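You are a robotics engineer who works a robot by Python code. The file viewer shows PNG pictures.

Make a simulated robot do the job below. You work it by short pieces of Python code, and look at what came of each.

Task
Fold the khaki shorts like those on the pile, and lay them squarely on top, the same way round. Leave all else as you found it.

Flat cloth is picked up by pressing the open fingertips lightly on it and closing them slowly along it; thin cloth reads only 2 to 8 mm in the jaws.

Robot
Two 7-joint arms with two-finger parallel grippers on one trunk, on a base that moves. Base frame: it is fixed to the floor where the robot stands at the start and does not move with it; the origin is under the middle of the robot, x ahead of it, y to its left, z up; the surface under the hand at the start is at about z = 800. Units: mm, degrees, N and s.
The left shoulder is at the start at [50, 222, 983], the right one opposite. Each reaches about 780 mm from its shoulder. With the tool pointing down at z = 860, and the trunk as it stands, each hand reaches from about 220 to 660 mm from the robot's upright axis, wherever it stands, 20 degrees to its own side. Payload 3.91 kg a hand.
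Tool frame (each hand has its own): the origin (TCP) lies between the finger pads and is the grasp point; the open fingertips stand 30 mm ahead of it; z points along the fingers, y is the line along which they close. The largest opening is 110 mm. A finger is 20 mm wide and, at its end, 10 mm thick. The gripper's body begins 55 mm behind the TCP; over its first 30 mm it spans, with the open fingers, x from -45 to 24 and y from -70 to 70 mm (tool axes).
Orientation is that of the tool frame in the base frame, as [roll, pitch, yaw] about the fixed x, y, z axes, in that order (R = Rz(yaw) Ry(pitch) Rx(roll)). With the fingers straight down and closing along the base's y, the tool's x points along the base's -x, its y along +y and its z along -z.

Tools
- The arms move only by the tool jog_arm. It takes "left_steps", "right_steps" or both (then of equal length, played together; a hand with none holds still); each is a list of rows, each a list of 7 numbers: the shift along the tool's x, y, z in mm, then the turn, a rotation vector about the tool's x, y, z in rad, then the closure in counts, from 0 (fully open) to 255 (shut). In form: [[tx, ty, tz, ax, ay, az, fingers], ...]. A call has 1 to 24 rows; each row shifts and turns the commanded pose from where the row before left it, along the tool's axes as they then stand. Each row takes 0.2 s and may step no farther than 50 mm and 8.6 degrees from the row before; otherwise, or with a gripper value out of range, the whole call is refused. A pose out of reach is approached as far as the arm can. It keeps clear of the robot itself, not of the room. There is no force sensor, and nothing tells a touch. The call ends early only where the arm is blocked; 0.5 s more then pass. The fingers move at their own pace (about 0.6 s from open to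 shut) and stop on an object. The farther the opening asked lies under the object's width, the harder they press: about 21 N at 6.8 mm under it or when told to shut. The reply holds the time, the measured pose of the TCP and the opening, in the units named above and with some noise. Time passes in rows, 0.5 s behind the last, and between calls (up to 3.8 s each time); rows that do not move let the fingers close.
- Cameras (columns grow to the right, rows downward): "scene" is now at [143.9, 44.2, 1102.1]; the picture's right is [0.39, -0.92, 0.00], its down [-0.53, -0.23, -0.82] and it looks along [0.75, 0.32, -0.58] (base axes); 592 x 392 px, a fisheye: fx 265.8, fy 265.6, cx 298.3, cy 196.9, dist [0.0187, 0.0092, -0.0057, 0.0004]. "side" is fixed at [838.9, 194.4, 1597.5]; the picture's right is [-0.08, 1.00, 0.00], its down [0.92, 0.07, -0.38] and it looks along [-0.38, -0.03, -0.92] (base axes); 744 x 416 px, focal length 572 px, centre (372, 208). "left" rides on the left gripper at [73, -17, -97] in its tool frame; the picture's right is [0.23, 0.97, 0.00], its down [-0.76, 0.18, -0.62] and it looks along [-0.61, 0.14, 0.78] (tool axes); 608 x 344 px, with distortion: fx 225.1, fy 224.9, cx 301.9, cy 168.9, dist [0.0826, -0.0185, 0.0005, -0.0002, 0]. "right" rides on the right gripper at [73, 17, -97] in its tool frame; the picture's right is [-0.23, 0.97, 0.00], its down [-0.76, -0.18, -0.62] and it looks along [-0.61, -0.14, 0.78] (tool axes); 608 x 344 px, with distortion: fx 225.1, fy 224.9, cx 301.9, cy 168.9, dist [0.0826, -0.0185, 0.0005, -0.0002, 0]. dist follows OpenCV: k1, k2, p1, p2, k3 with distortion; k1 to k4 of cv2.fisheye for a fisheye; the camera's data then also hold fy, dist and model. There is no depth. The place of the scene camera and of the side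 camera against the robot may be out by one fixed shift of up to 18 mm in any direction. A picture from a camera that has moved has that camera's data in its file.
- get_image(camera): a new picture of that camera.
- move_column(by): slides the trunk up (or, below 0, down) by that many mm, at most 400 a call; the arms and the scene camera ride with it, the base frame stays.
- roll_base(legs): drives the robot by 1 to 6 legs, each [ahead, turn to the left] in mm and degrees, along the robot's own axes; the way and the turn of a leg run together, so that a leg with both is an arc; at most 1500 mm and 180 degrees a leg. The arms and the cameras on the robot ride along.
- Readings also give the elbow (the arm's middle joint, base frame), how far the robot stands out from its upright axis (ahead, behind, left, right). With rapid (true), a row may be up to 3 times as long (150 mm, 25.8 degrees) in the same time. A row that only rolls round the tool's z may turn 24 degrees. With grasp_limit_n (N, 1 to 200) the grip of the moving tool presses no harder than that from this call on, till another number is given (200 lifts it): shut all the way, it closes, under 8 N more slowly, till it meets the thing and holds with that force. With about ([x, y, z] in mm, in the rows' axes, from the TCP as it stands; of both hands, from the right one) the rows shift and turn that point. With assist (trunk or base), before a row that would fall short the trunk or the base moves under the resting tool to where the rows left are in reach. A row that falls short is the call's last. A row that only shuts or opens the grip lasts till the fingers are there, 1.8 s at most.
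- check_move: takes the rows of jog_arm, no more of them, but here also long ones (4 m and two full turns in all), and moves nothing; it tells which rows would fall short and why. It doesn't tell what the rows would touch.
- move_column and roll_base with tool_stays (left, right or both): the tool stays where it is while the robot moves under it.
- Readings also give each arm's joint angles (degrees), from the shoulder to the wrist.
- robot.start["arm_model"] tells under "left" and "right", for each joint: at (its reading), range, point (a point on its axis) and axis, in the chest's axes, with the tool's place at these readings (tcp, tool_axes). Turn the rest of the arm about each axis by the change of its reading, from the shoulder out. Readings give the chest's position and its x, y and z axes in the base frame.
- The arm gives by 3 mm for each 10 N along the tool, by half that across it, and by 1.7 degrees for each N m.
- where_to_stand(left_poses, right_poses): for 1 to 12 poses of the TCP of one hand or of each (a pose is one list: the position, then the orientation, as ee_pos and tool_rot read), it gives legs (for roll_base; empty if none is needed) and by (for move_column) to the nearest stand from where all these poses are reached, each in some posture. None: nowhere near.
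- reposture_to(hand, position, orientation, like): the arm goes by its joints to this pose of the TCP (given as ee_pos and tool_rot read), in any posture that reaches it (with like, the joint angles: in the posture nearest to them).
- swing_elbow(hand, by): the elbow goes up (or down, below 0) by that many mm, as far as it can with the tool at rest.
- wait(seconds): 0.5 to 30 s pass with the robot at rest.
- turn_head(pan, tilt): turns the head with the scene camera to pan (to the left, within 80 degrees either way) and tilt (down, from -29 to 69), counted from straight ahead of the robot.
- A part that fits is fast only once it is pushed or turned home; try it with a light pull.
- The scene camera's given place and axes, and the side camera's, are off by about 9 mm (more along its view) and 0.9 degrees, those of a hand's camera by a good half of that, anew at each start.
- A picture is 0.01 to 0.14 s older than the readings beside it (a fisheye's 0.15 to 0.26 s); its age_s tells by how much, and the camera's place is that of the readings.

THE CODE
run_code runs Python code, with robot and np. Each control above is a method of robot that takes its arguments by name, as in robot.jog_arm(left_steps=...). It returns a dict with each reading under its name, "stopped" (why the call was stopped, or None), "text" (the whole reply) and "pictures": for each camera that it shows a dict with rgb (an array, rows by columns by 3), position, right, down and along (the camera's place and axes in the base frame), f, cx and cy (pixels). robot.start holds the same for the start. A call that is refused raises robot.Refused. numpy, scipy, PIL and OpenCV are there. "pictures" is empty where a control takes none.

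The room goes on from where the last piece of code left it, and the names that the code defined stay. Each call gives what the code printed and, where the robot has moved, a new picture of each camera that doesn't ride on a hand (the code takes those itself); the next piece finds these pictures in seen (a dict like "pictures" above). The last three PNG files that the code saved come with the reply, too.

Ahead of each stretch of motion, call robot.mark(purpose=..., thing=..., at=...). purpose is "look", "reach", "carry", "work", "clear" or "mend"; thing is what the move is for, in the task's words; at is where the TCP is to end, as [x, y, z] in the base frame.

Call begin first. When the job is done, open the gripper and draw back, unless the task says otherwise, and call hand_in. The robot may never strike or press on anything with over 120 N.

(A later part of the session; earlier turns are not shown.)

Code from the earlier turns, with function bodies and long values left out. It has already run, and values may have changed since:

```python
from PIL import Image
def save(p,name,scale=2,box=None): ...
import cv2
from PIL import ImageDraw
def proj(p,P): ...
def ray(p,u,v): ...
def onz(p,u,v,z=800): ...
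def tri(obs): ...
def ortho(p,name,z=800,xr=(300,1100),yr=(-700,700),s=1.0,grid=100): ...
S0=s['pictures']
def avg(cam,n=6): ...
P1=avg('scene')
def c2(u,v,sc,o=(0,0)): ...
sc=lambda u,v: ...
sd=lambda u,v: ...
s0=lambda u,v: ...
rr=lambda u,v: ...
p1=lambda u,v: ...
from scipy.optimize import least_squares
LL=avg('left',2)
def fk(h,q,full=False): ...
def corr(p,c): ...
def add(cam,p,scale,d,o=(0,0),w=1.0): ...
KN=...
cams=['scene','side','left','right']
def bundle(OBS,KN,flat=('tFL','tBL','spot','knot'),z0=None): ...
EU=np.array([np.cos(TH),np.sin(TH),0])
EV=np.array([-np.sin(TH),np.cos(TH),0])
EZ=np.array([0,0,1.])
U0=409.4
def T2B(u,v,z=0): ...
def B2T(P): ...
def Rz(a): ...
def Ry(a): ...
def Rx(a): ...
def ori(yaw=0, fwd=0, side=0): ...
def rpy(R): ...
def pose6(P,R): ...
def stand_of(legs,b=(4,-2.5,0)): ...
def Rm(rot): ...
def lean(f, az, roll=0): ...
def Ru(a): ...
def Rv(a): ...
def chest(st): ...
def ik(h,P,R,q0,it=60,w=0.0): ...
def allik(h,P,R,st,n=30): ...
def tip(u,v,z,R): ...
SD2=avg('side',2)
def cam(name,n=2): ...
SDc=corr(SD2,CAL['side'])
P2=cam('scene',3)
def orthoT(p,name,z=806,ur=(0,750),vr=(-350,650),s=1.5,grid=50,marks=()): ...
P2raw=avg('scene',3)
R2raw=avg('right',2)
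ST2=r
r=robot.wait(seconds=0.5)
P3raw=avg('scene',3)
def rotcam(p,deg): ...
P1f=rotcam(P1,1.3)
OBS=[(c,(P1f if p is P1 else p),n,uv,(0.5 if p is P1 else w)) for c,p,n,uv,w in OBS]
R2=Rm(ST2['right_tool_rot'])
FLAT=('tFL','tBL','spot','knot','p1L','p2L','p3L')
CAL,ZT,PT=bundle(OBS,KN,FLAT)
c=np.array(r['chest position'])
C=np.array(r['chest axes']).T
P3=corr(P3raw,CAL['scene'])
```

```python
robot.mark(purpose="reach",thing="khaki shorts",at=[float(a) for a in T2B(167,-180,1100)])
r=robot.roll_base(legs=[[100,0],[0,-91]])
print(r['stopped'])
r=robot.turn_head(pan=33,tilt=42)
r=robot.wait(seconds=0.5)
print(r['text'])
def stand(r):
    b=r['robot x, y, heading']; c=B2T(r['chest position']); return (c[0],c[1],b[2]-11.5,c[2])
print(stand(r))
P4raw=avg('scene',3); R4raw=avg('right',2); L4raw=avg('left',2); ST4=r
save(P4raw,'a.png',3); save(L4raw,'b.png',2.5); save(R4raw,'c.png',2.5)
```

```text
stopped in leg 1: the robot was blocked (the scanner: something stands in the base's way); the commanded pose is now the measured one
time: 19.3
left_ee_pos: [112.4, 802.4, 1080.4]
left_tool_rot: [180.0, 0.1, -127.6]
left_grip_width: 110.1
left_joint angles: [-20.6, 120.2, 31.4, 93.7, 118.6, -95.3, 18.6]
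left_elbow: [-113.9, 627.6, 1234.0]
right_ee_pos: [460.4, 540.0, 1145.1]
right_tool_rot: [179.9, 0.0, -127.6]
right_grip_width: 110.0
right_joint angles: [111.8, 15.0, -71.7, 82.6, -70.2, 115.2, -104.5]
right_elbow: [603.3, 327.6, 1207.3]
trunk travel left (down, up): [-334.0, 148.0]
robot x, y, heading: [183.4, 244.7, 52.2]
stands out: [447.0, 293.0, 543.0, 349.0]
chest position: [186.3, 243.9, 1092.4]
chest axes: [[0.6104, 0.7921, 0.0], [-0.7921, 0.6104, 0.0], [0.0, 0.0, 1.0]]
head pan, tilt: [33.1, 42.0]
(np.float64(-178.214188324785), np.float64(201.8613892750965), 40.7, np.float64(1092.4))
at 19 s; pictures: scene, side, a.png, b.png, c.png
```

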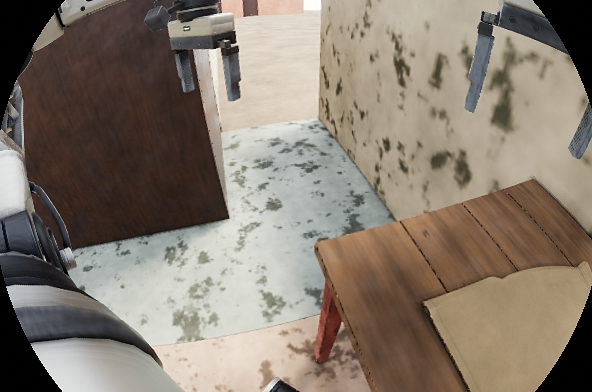

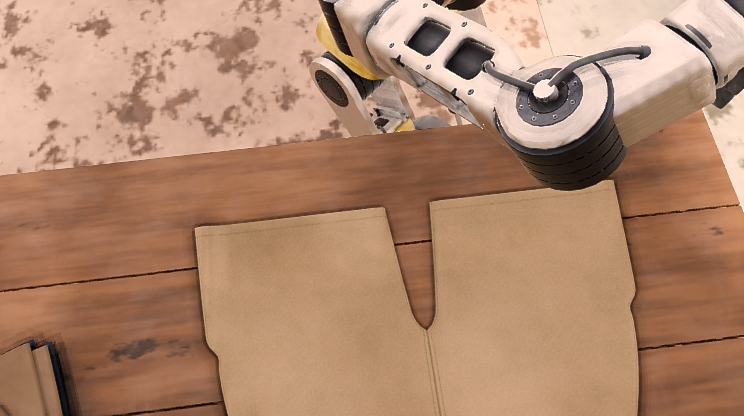

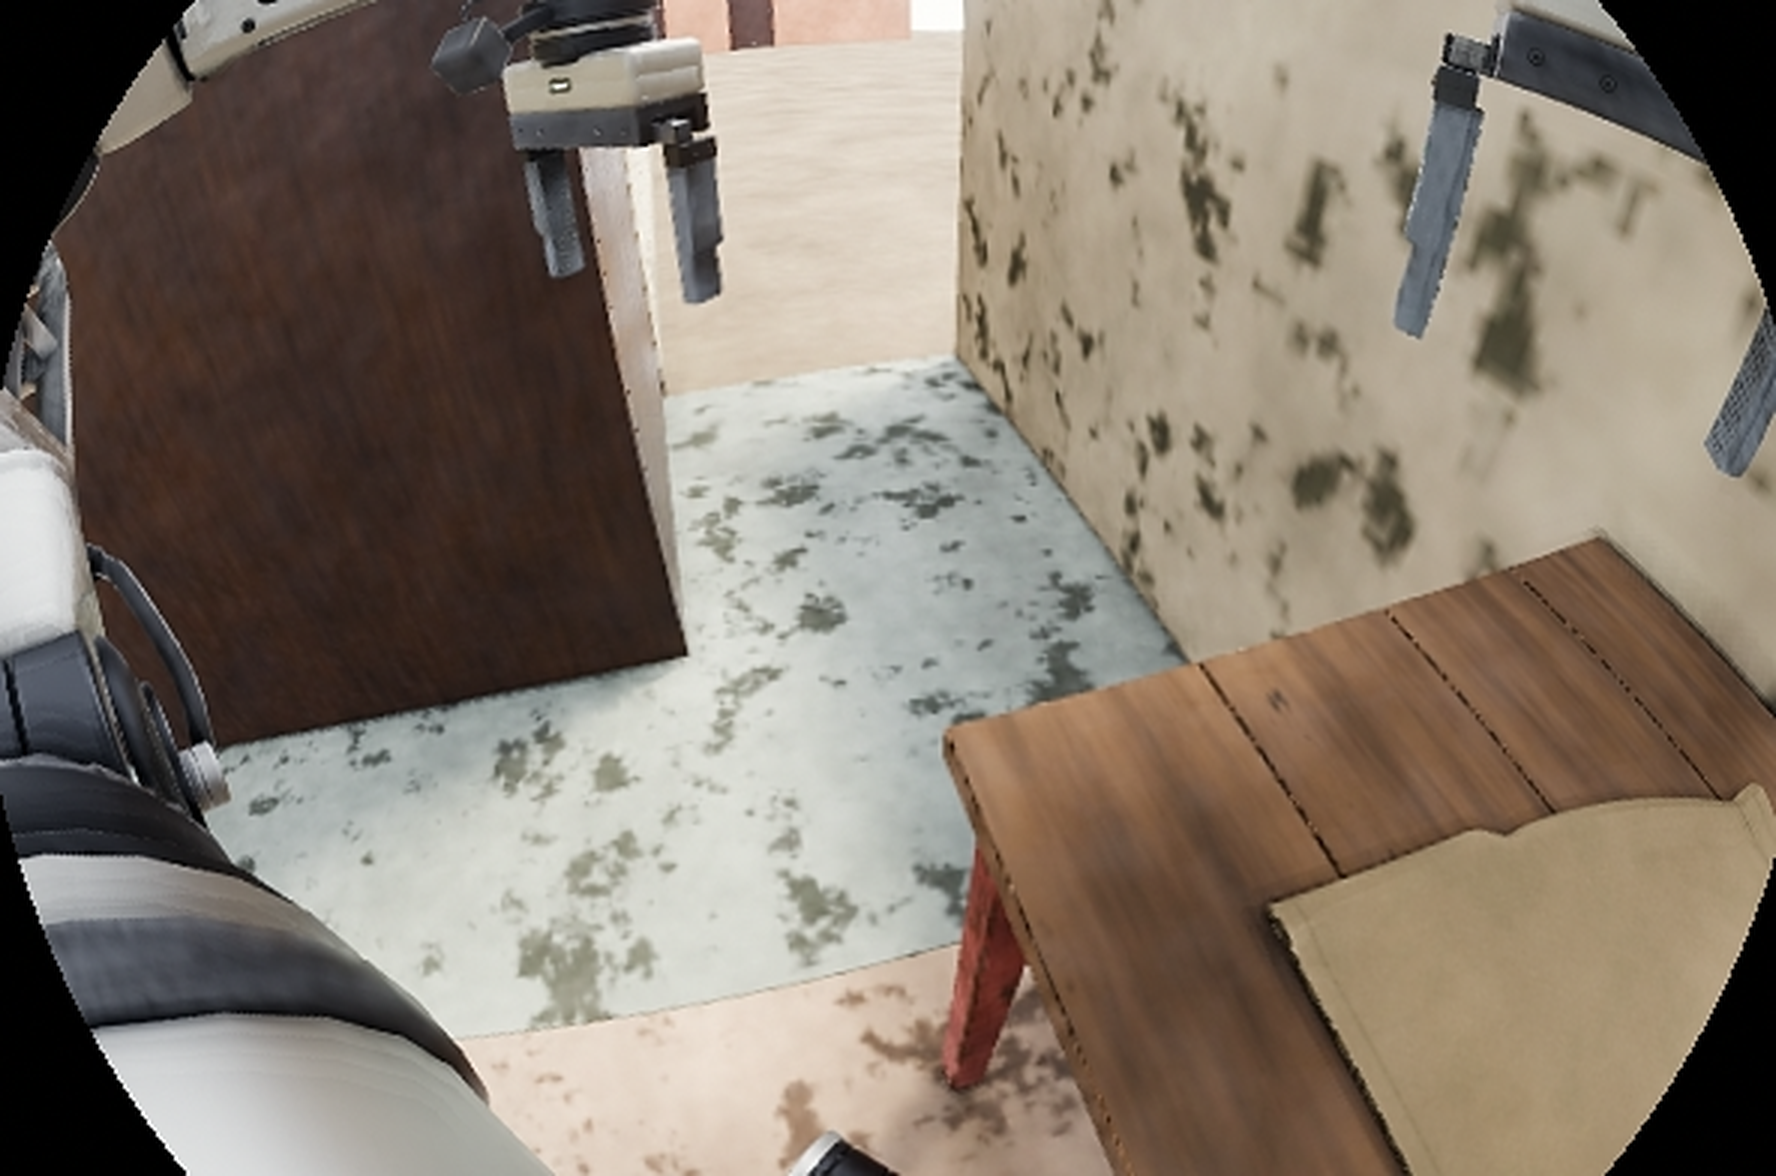

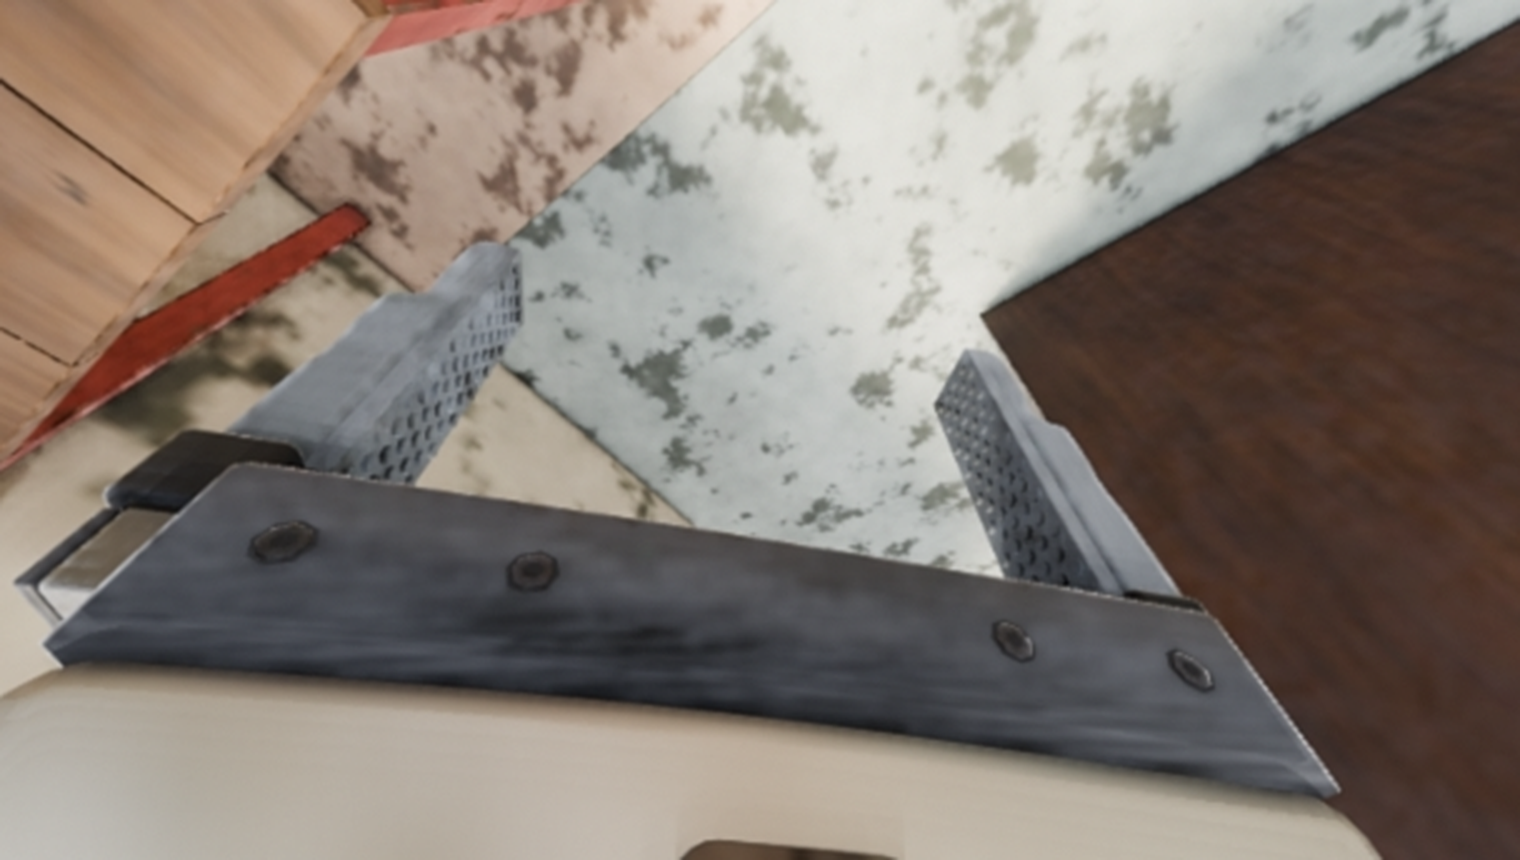

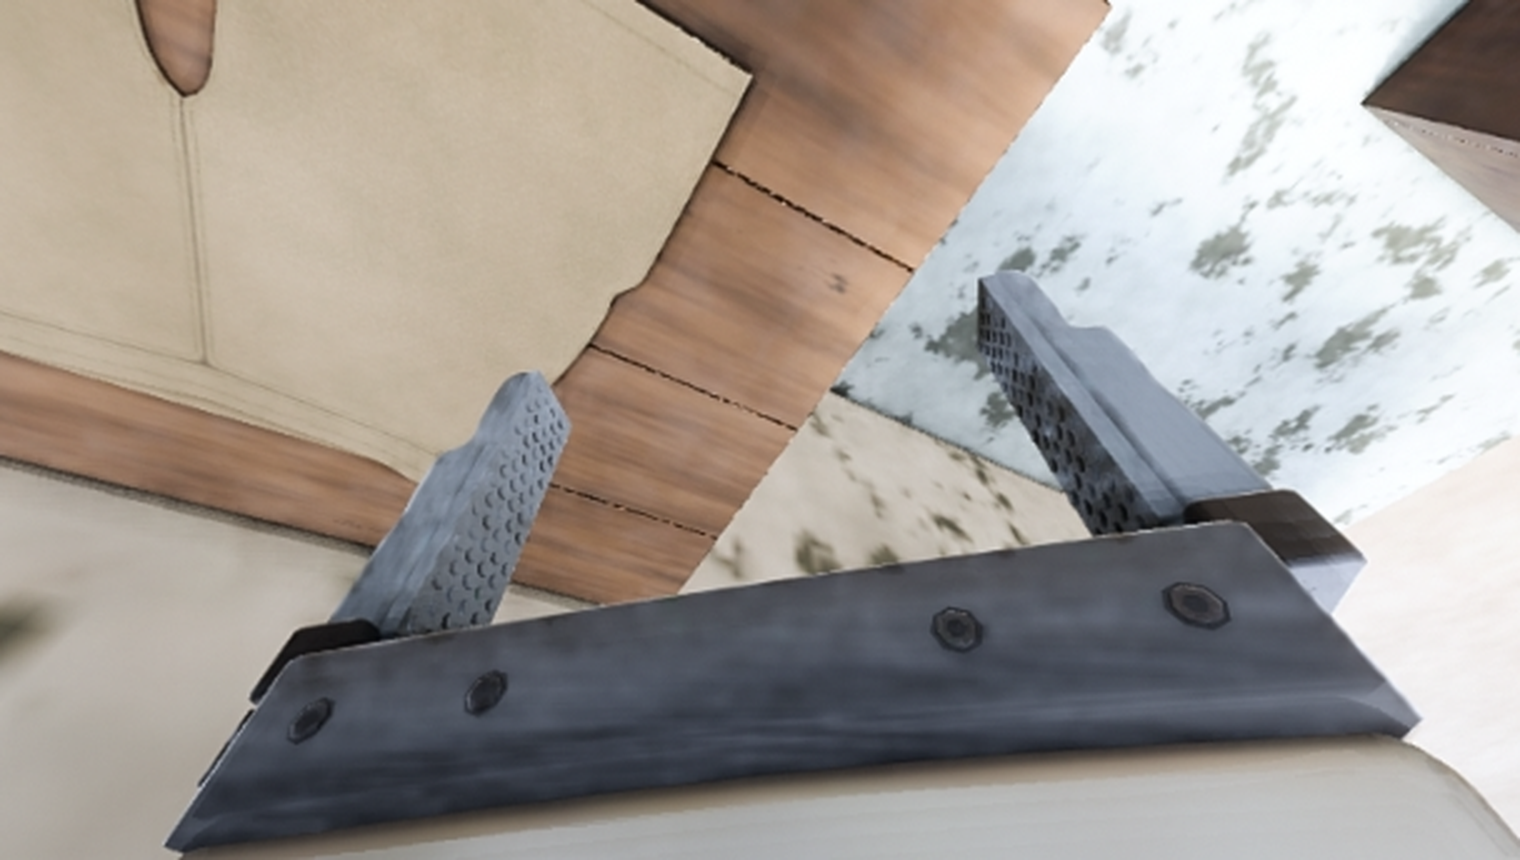

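```python
r=robot.roll_base(legs=[[0,-88]])
print(r['stopped'])
r=robot.wait(seconds=0.5)
print(r['text']); print(stand(r))
P5raw=avg('scene',3); R5raw=avg('right',2); L5raw=avg('left',2); ST5=r
save(P5raw,'a.png',3); save(L5raw,'b.png',2.5); save(R5raw,'c.png',2.5)
```

```text
None
time: 23.9
left_ee_pos: [739.5, 356.8, 1080.0]
left_tool_rot: [180.0, 0.0, 146.5]
left_grip_width: 110.1
left_joint angles: [-20.7, 120.2, 31.4, 93.6, 118.7, -95.2, 18.6]
left_elbow: [549.8, 568.4, 1236.1]
right_ee_pos: [500.9, -9.4, 1145.2]
right_tool_rot: [180.0, -0.1, 146.4]
right_grip_width: 110.0
right_joint angles: [111.8, 15.0, -71.7, 82.5, -70.3, 115.2, -104.5]
right_elbow: [296.2, -167.9, 1205.4]
trunk travel left (down, up): [-334.0, 148.0]
robot x, y, heading: [186.4, 241.6, -33.5]
stands out: [447.0, 293.0, 543.0, 349.0]
chest position: [186.3, 243.9, 1092.4]
chest axes: [[0.8335, -0.5525, 0.0], [0.5525, 0.8335, 0.0], [0.0, 0.0, 1.0]]
head pan, tilt: [33.1, 42.0]
(np.float64(-178.214188324785), np.float64(201.8613892750965), -45.0, np.float64(1092.4))
at 24 s; pictures: scene, side, a.png, b.png, c.png
```

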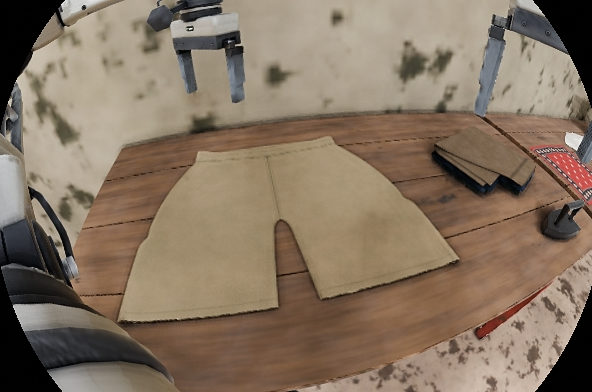

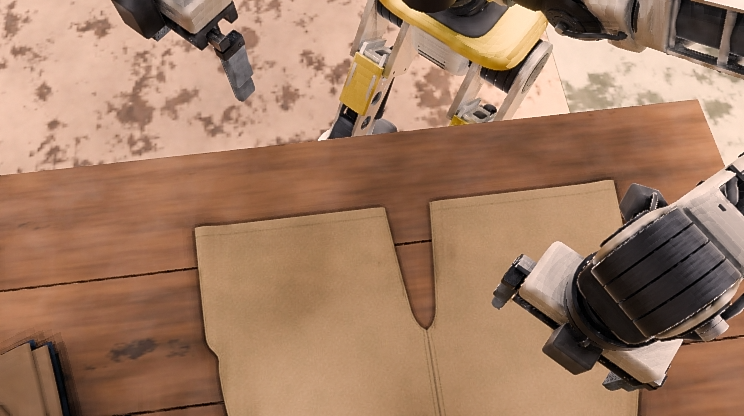

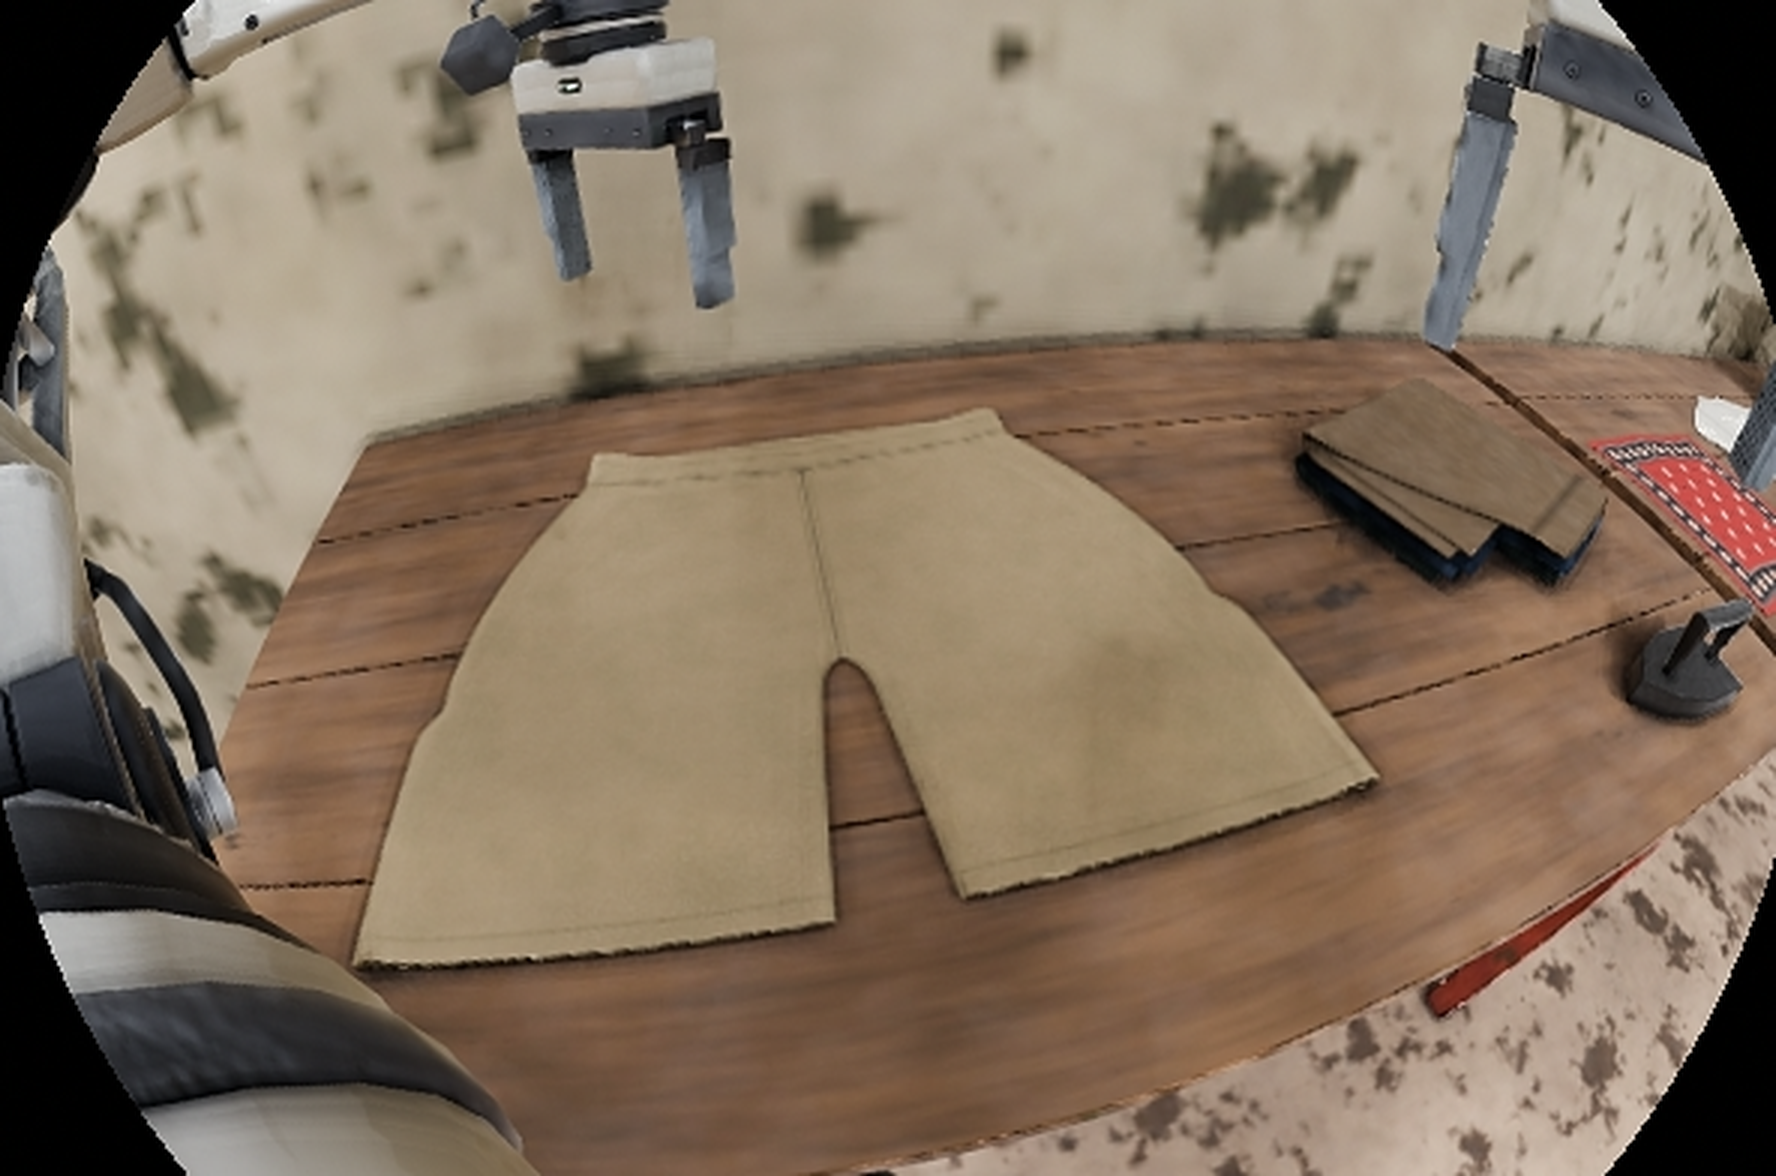

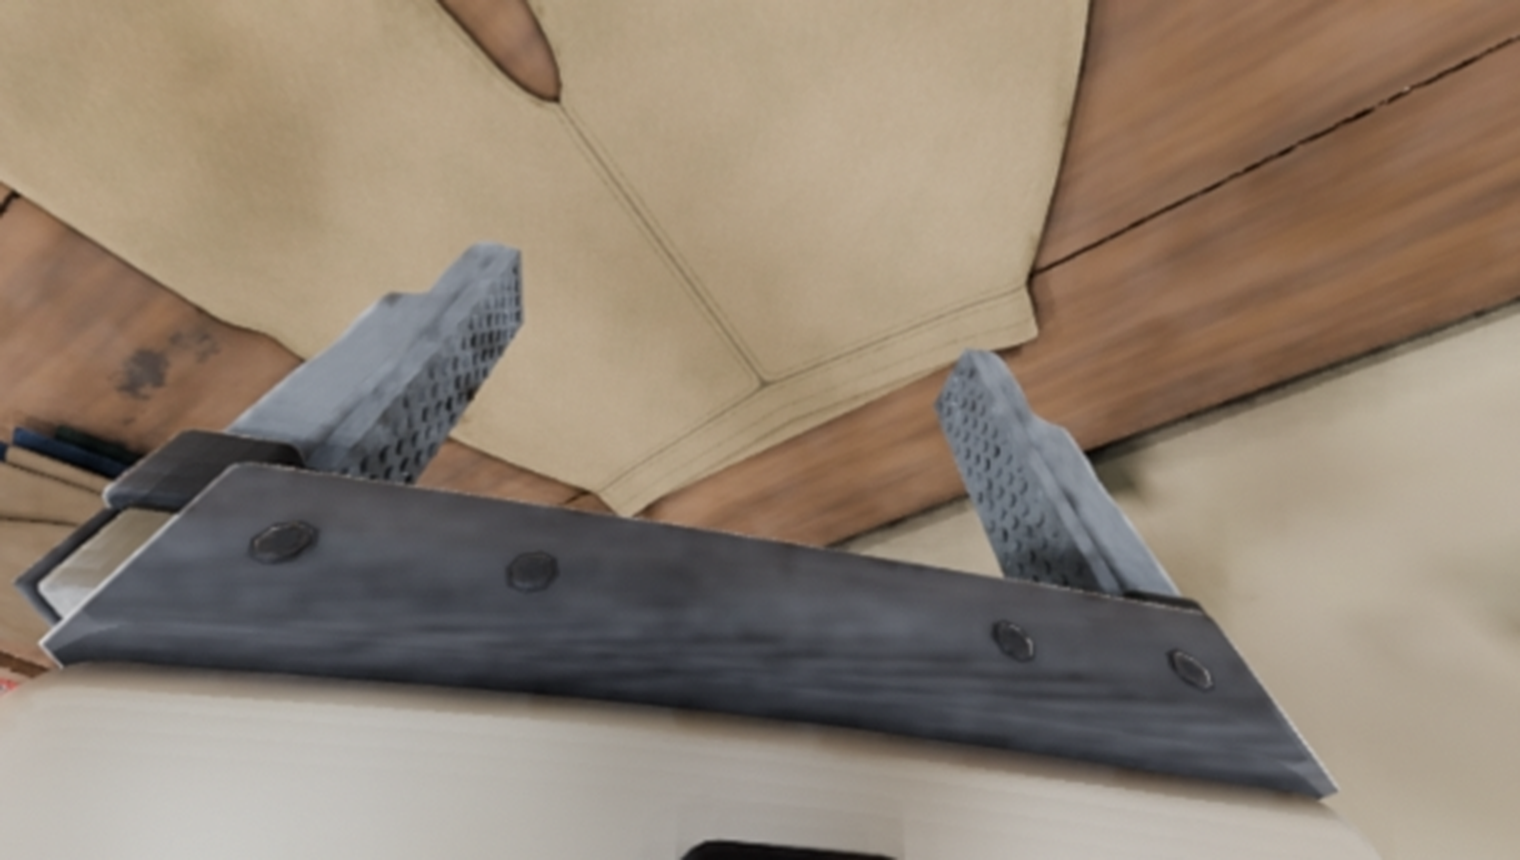

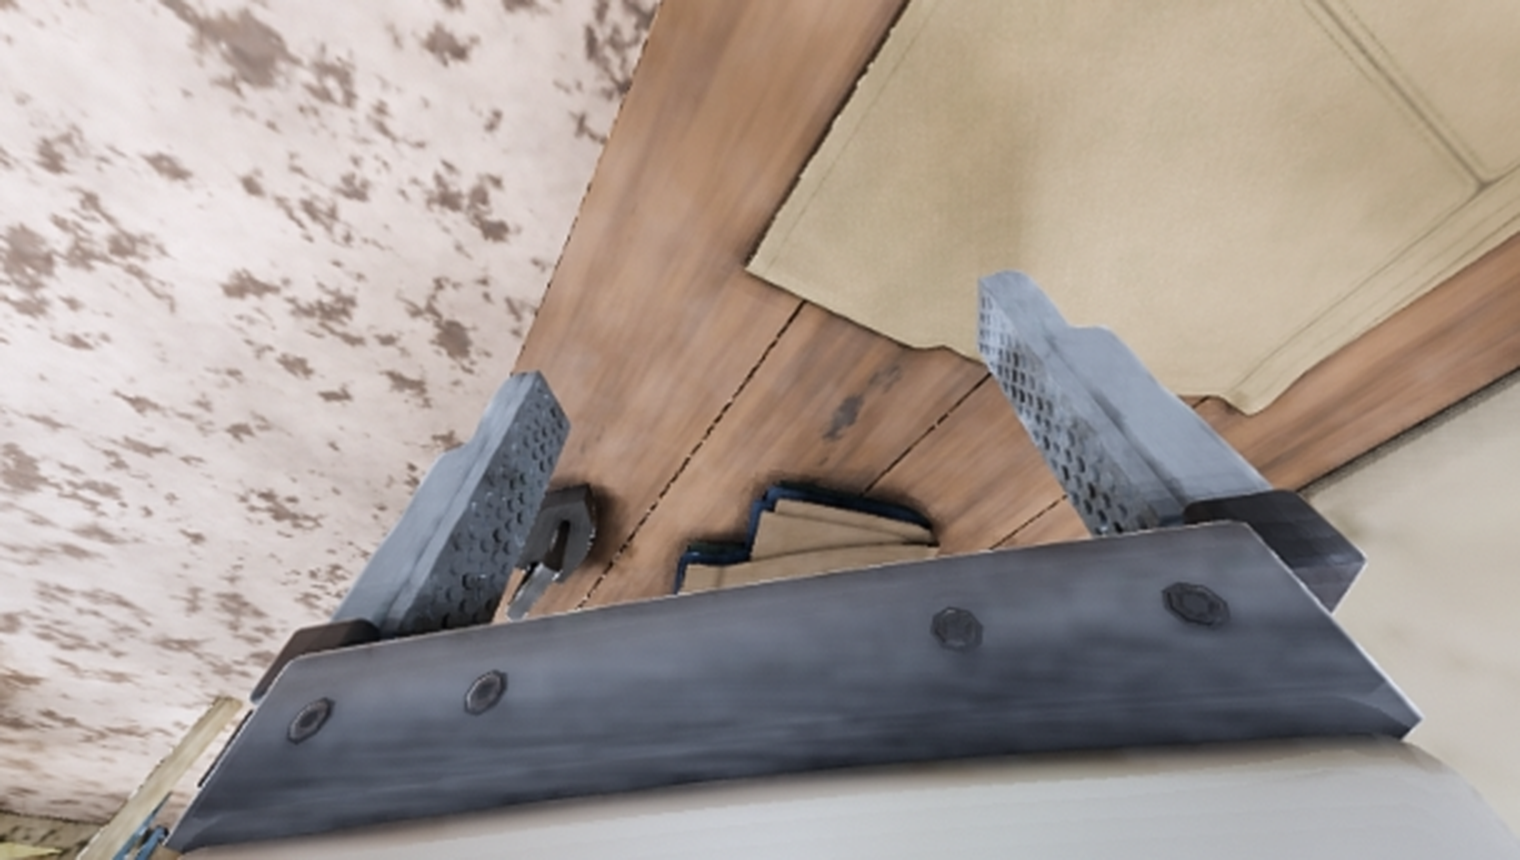

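```python
add('left',L5raw,2.5,dict(crotch=(559,99),band=(764,384),wL=(1037,338),wR=(627,518),spot=(143,372)))
add('right',R5raw,2.5,dict(hemRo=(746,269),band=(1481,187),wR=(1250,415),spot=(846,412)))
add('right',R4raw,2.5,dict(hemLo=(753,76),crotch=(186,95),band=(206,363),knot=(838,282),p1L=(913,270),p2L=(797,430),p3L=(716,538)))
add('left',L4raw,2.5,dict(knot=(68,186),p1L=(199,224),p2L=(72,365)))
add('scene',P5raw,3,dict(hemRo=(1378,778),hemRi=(965,895),hemLi=(835,919),hemLo=(354,963),crotch=(840,658),band=(803,471),wL=(594,454),wR=(994,409),spot=(1340,595),p2L=(246,686),p3L=(316,542),tBL=(368,443),FL=(1303,432),FR=(1419,378),WR=(1607,499),WL=(1565,558),notch=(1502,522),legA=(1449,558),legB=(1470,556)))
add('scene',P1f,11,dict(FR=(690,140)),(290,130),0.5)
def bundle2(OBS,KN,flat,z0=None,verbose=True):
    names=sorted({o[2] for o in OBS}-set(KN)); X0=[]
    for n in names:
        ob=[(o[1],*o[3]) for o in OBS if o[2]==n]
        X0.append(PT[n] if n in PT else tri(ob)[0] if len(ob)>1 else onz(*ob[0]))
    pics={}
    for o in OBS: pics.setdefault(id(o[1]),(o[0],o[1],[]))[2].append(o)
    pl=list(pics.values()); npic=len(pl)
    x0=np.r_[np.zeros(24),803,np.zeros(4),np.zeros(3*npic),np.ravel(X0)]
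    def getp(x,i):
        cam_,p,_=pl[i]; k=cams.index(cam_)
        q=corr(p,x[6*k:6*k+6]); q=corr(q,np.r_[0,0,0,x[29+3*i:32+3*i]])
        sc_=1+x[25+k]/100; q['f']=p['f']*sc_; q['fy']=p.get('fy',p['f'])*sc_
        return q
    def res(x,det=False):
        X=dict(zip(names,x[29+3*npic:].reshape(-1,3))); X.update({k:np.array(v,float) for k,v in KN.items()}); out=[]
        for i,(cam_,p,obs) in enumerate(pl):
            e=proj(getp(x,i),[X[o[2]] for o in obs])-[o[3] for o in obs]
            if det:
                print(i,cam_,np.round(x[29+3*i:32+3*i],2).tolist(),'rms %.2f'%np.sqrt((e**2).mean()),[(o[2],a.round(1).tolist()) for o,a in zip(obs,e) if np.linalg.norm(a)>1.7])
            out+=list((e*np.array([o[4]/(1.5 if o[2] in KN else 0.6) for o in obs])[:,None]).ravel())
            out+=list(x[29+3*i:32+3*i]/(np.array([0.6,0.8,0.5]) if cam_=='scene' else 0.01 if cam_=='side' else 0.08))
        for k,c in enumerate(cams):
            kk=1.7 if k<2 else 0.55
            out+=list(x[6*k:6*k+3]/(6*kk))+list(x[6*k+3:6*k+6]/(0.6*min(kk,1)))+[x[25+k]/0.5]
        for n in flat: out.append((X[n][2]-x[24])/1.0)
        if z0: out.append((x[24]-z0)/0.5)
        return np.array(out)
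    x=least_squares(res,x0,loss='soft_l1',max_nfev=40).x
    if verbose: res(x,True)
    return dict(zip(cams,x[:24].reshape(4,6))),dict(zip(cams,1+x[25:29]/100)),x[24],dict(zip(names,x[29+3*npic:].reshape(-1,3))),{id(pl[i][1]):getp(x,i) for i in range(npic)}
CAL,FS,ZT,PT,FIT=bundle2(OBS,KN,FLAT)
np.set_printoptions(precision=3); print(CAL,FS,ZT); np.set_printoptions(precision=1)
for k,v in PT.items(): print(k,B2T(v))
def fix(name,p):
    q=corr(p,CAL[name]); q['fy']=p.get('fy',p['f'])*FS[name]; q['f']=p['f']*FS[name]; return q
def cam(name,n=2): return fix(name,avg(name,n))
orthoT(FIT[id(L5raw)],'a.png',z=812,ur=(300,700),vr=(-250,450),s=2.2)
orthoT(FIT[id(R5raw)],'b.png',z=808,ur=(50,700),vr=(-350,200),s=2)
```

```text
0 scene [-0.09, -0.36, -0.1] rms 1.29 [('l0p', [3.4, 0.1]), ('l0m', [3.1, 0.6]), ('r0m', [-5.2, -1.1]), ('legA', [-2.8, -0.2])]
1 scene [-0.07, 0.37, 0.69] rms 0.66 [('r1m', [-2.7, 0.6])]
2 side [0.0, 0.0, -0.0] rms 0.73 [('r0m', [1.5, -1.4]), ('l0p', [-1.4, -1.3])]
3 side [-0.0, -0.0, 0.0] rms 0.11 []
4 left [-0.01, -0.02, 0.01] rms 0.31 []
5 right [-0.07, 0.01, -0.0] rms 0.40 []
6 left [-0.0, 0.07, -0.02] rms 0.47 []
7 right [0.11, 0.01, -0.03] rms 0.25 []
8 scene [-0.1, 0.01, 0.01] rms 0.98 [('r2p', [4.4, -0.5])]
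9 scene [-0.09, 0.1, -0.09] rms 0.59 [('band', [-1.0, 1.7])]
10 right [-0.07, 0.0, 0.02] rms 0.46 []
11 left [-0.01, -0.01, -0.01] rms 0.18 []
12 right [-0.01, -0.03, 0.0] rms 0.80 [('spot', [-1.1, 1.9])]
13 right [0.05, 0.01, 0.02] rms 0.34 []
14 left [0.01, -0.03, 0.01] rms 0.39 []
15 scene [0.0, -0.46, -0.01] rms 0.39 []
{'scene': array([ 6.951,  0.183, -4.821, -0.402, -0.163,  0.373]), 'side': array([-1.573, -4.582, -1.813, -0.441, -0.233, -0.117]), 'left': array([ 2.381,  2.078, -5.452, -0.485, -0.041, -0.268]), 'right': array([ 0.129, -2.334, -5.15 , -0.223,  0.156,  0.284])} {'scene': np.float64(1.0003715427365178), 'side': np.float64(0.9996198782650079), 'left': np.float64(1.0020140880396395), 'right': np.float64(0.9992019892837501)} 803.2333501658838
FL [ 465.5 -352.4  845.9]
FR [ 558.1 -603.1  850.3]
WL [ 246.8 -521.2  845. ]
WR [ 317.1 -705.2  842.3]
band [547.5 110.5 808.4]
crotch [317.  111.4 805.9]
hemLi [130.1 145.4 806.3]
hemLo [129.6 426.4 810.9]
hemRi [129.8  76.2 807.5]
hemRo [ 130.7 -204.9  810.2]
knot [224.7 556.  806. ]
legA [ 281.8 -392.5  836.2]
legB [ 276.9 -414.2  839.5]
notch [ 306.3 -486.2  843.6]
p1L [189.8 607.3 803. ]
p2L [380.7 606.  802.8]
p3L [571.5 606.7 803.2]
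spot [ 295.  -289.   803.9]
tBL [761.  610.7 803.2]
tFL [  1.  606.9 802.2]
wL [606.7 302.1 823.1]
wR [611.7 -85.9 811.7]
at 24 s; pictures: a.png, b.png
```

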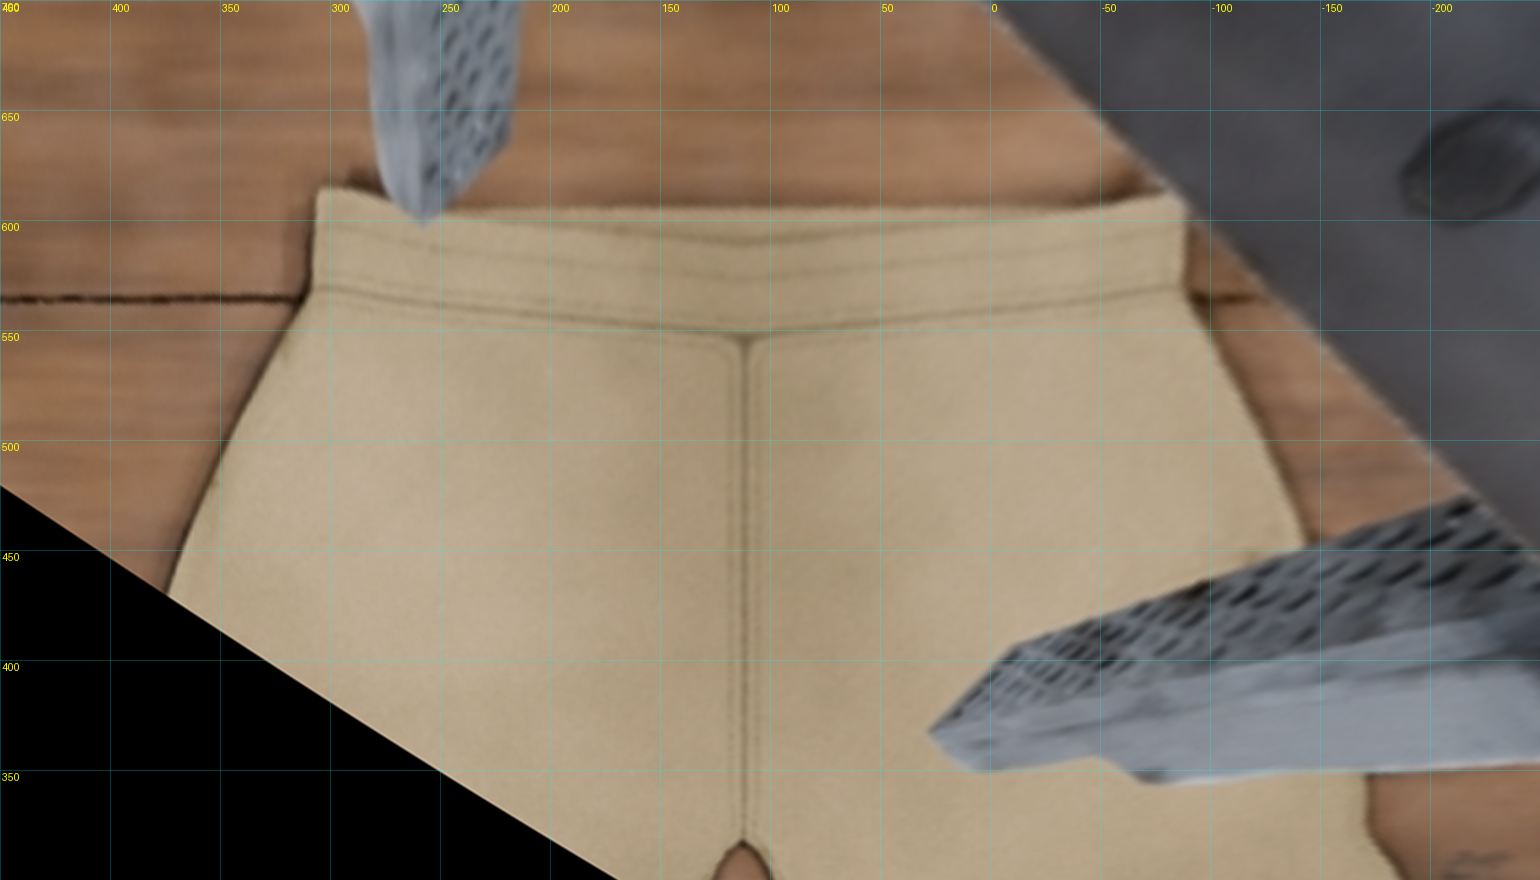

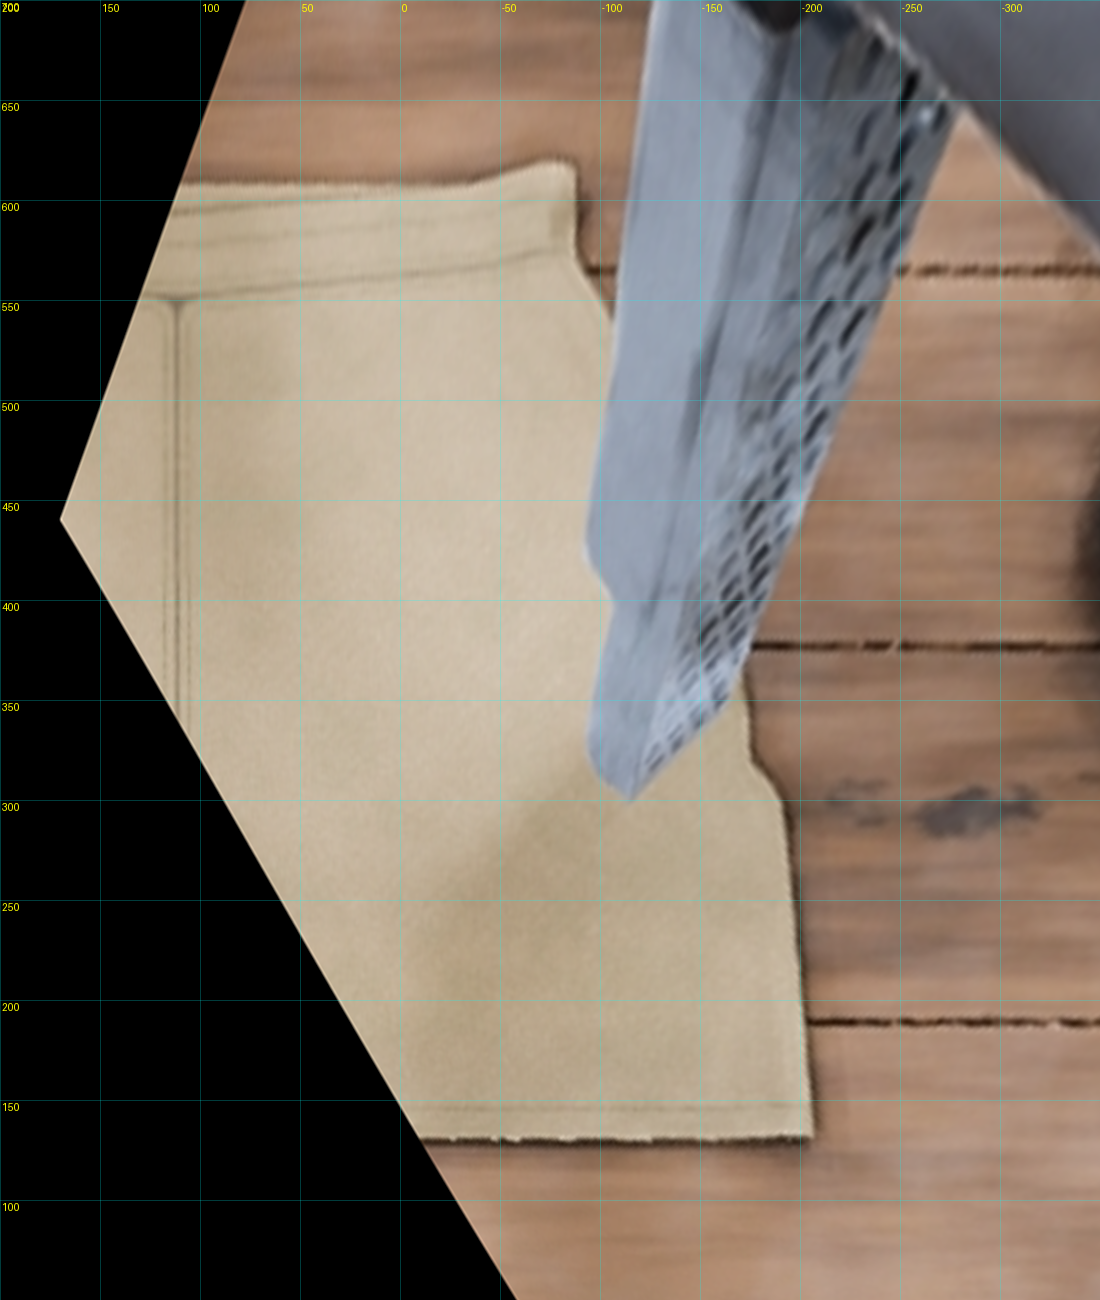

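```python
def tooldraw(p,P,R,w,name,box=None,sc_=5):
    im=Image.fromarray(p['rgb']); box=box or (150,70,470,230)
    im=im.crop(box).resize((int((box[2]-box[0])*sc_),int((box[3]-box[1])*sc_)),Image.LANCZOS); D=ImageDraw.Draw(im)
    for q,col in ((p,'red'),(fix(name,p),'lime')):
        for sg in (1,-1):
            pts=np.array([[10,sg*w/2,-20],[10,sg*w/2,30],[-10,sg*w/2,30],[-10,sg*w/2,-20]]); pts2=np.array([[10,sg*w/2,30],[10,sg*(w/2+10),30],[10,sg*(w/2+10),10]])
            for pp in (pts,pts2):
                uv=(proj(q,P+pp@R.T)+0.5-box[:2])*sc_; D.line([tuple(a) for a in uv],fill=col)
    return im
tooldraw(R5raw,np.array(ST5['right_ee_pos']),Rm(ST5['right_tool_rot']),110,'right').save('a.png')
tooldraw(L5raw,np.array(ST5['left_ee_pos']),Rm(ST5['left_tool_rot']),110,'left').save('b.png')
for h,p in(('right',R5raw),('left',L5raw)):
    R=Rm(ST5[h+'_tool_rot']); print(R.T@(p['position']-ST5[h+'_ee_pos']))
```

```text
[ 73.1  17.  -97.5]
[ 72.8 -18.8 -96.8]
at 24 s; pictures: a.png, b.png
```

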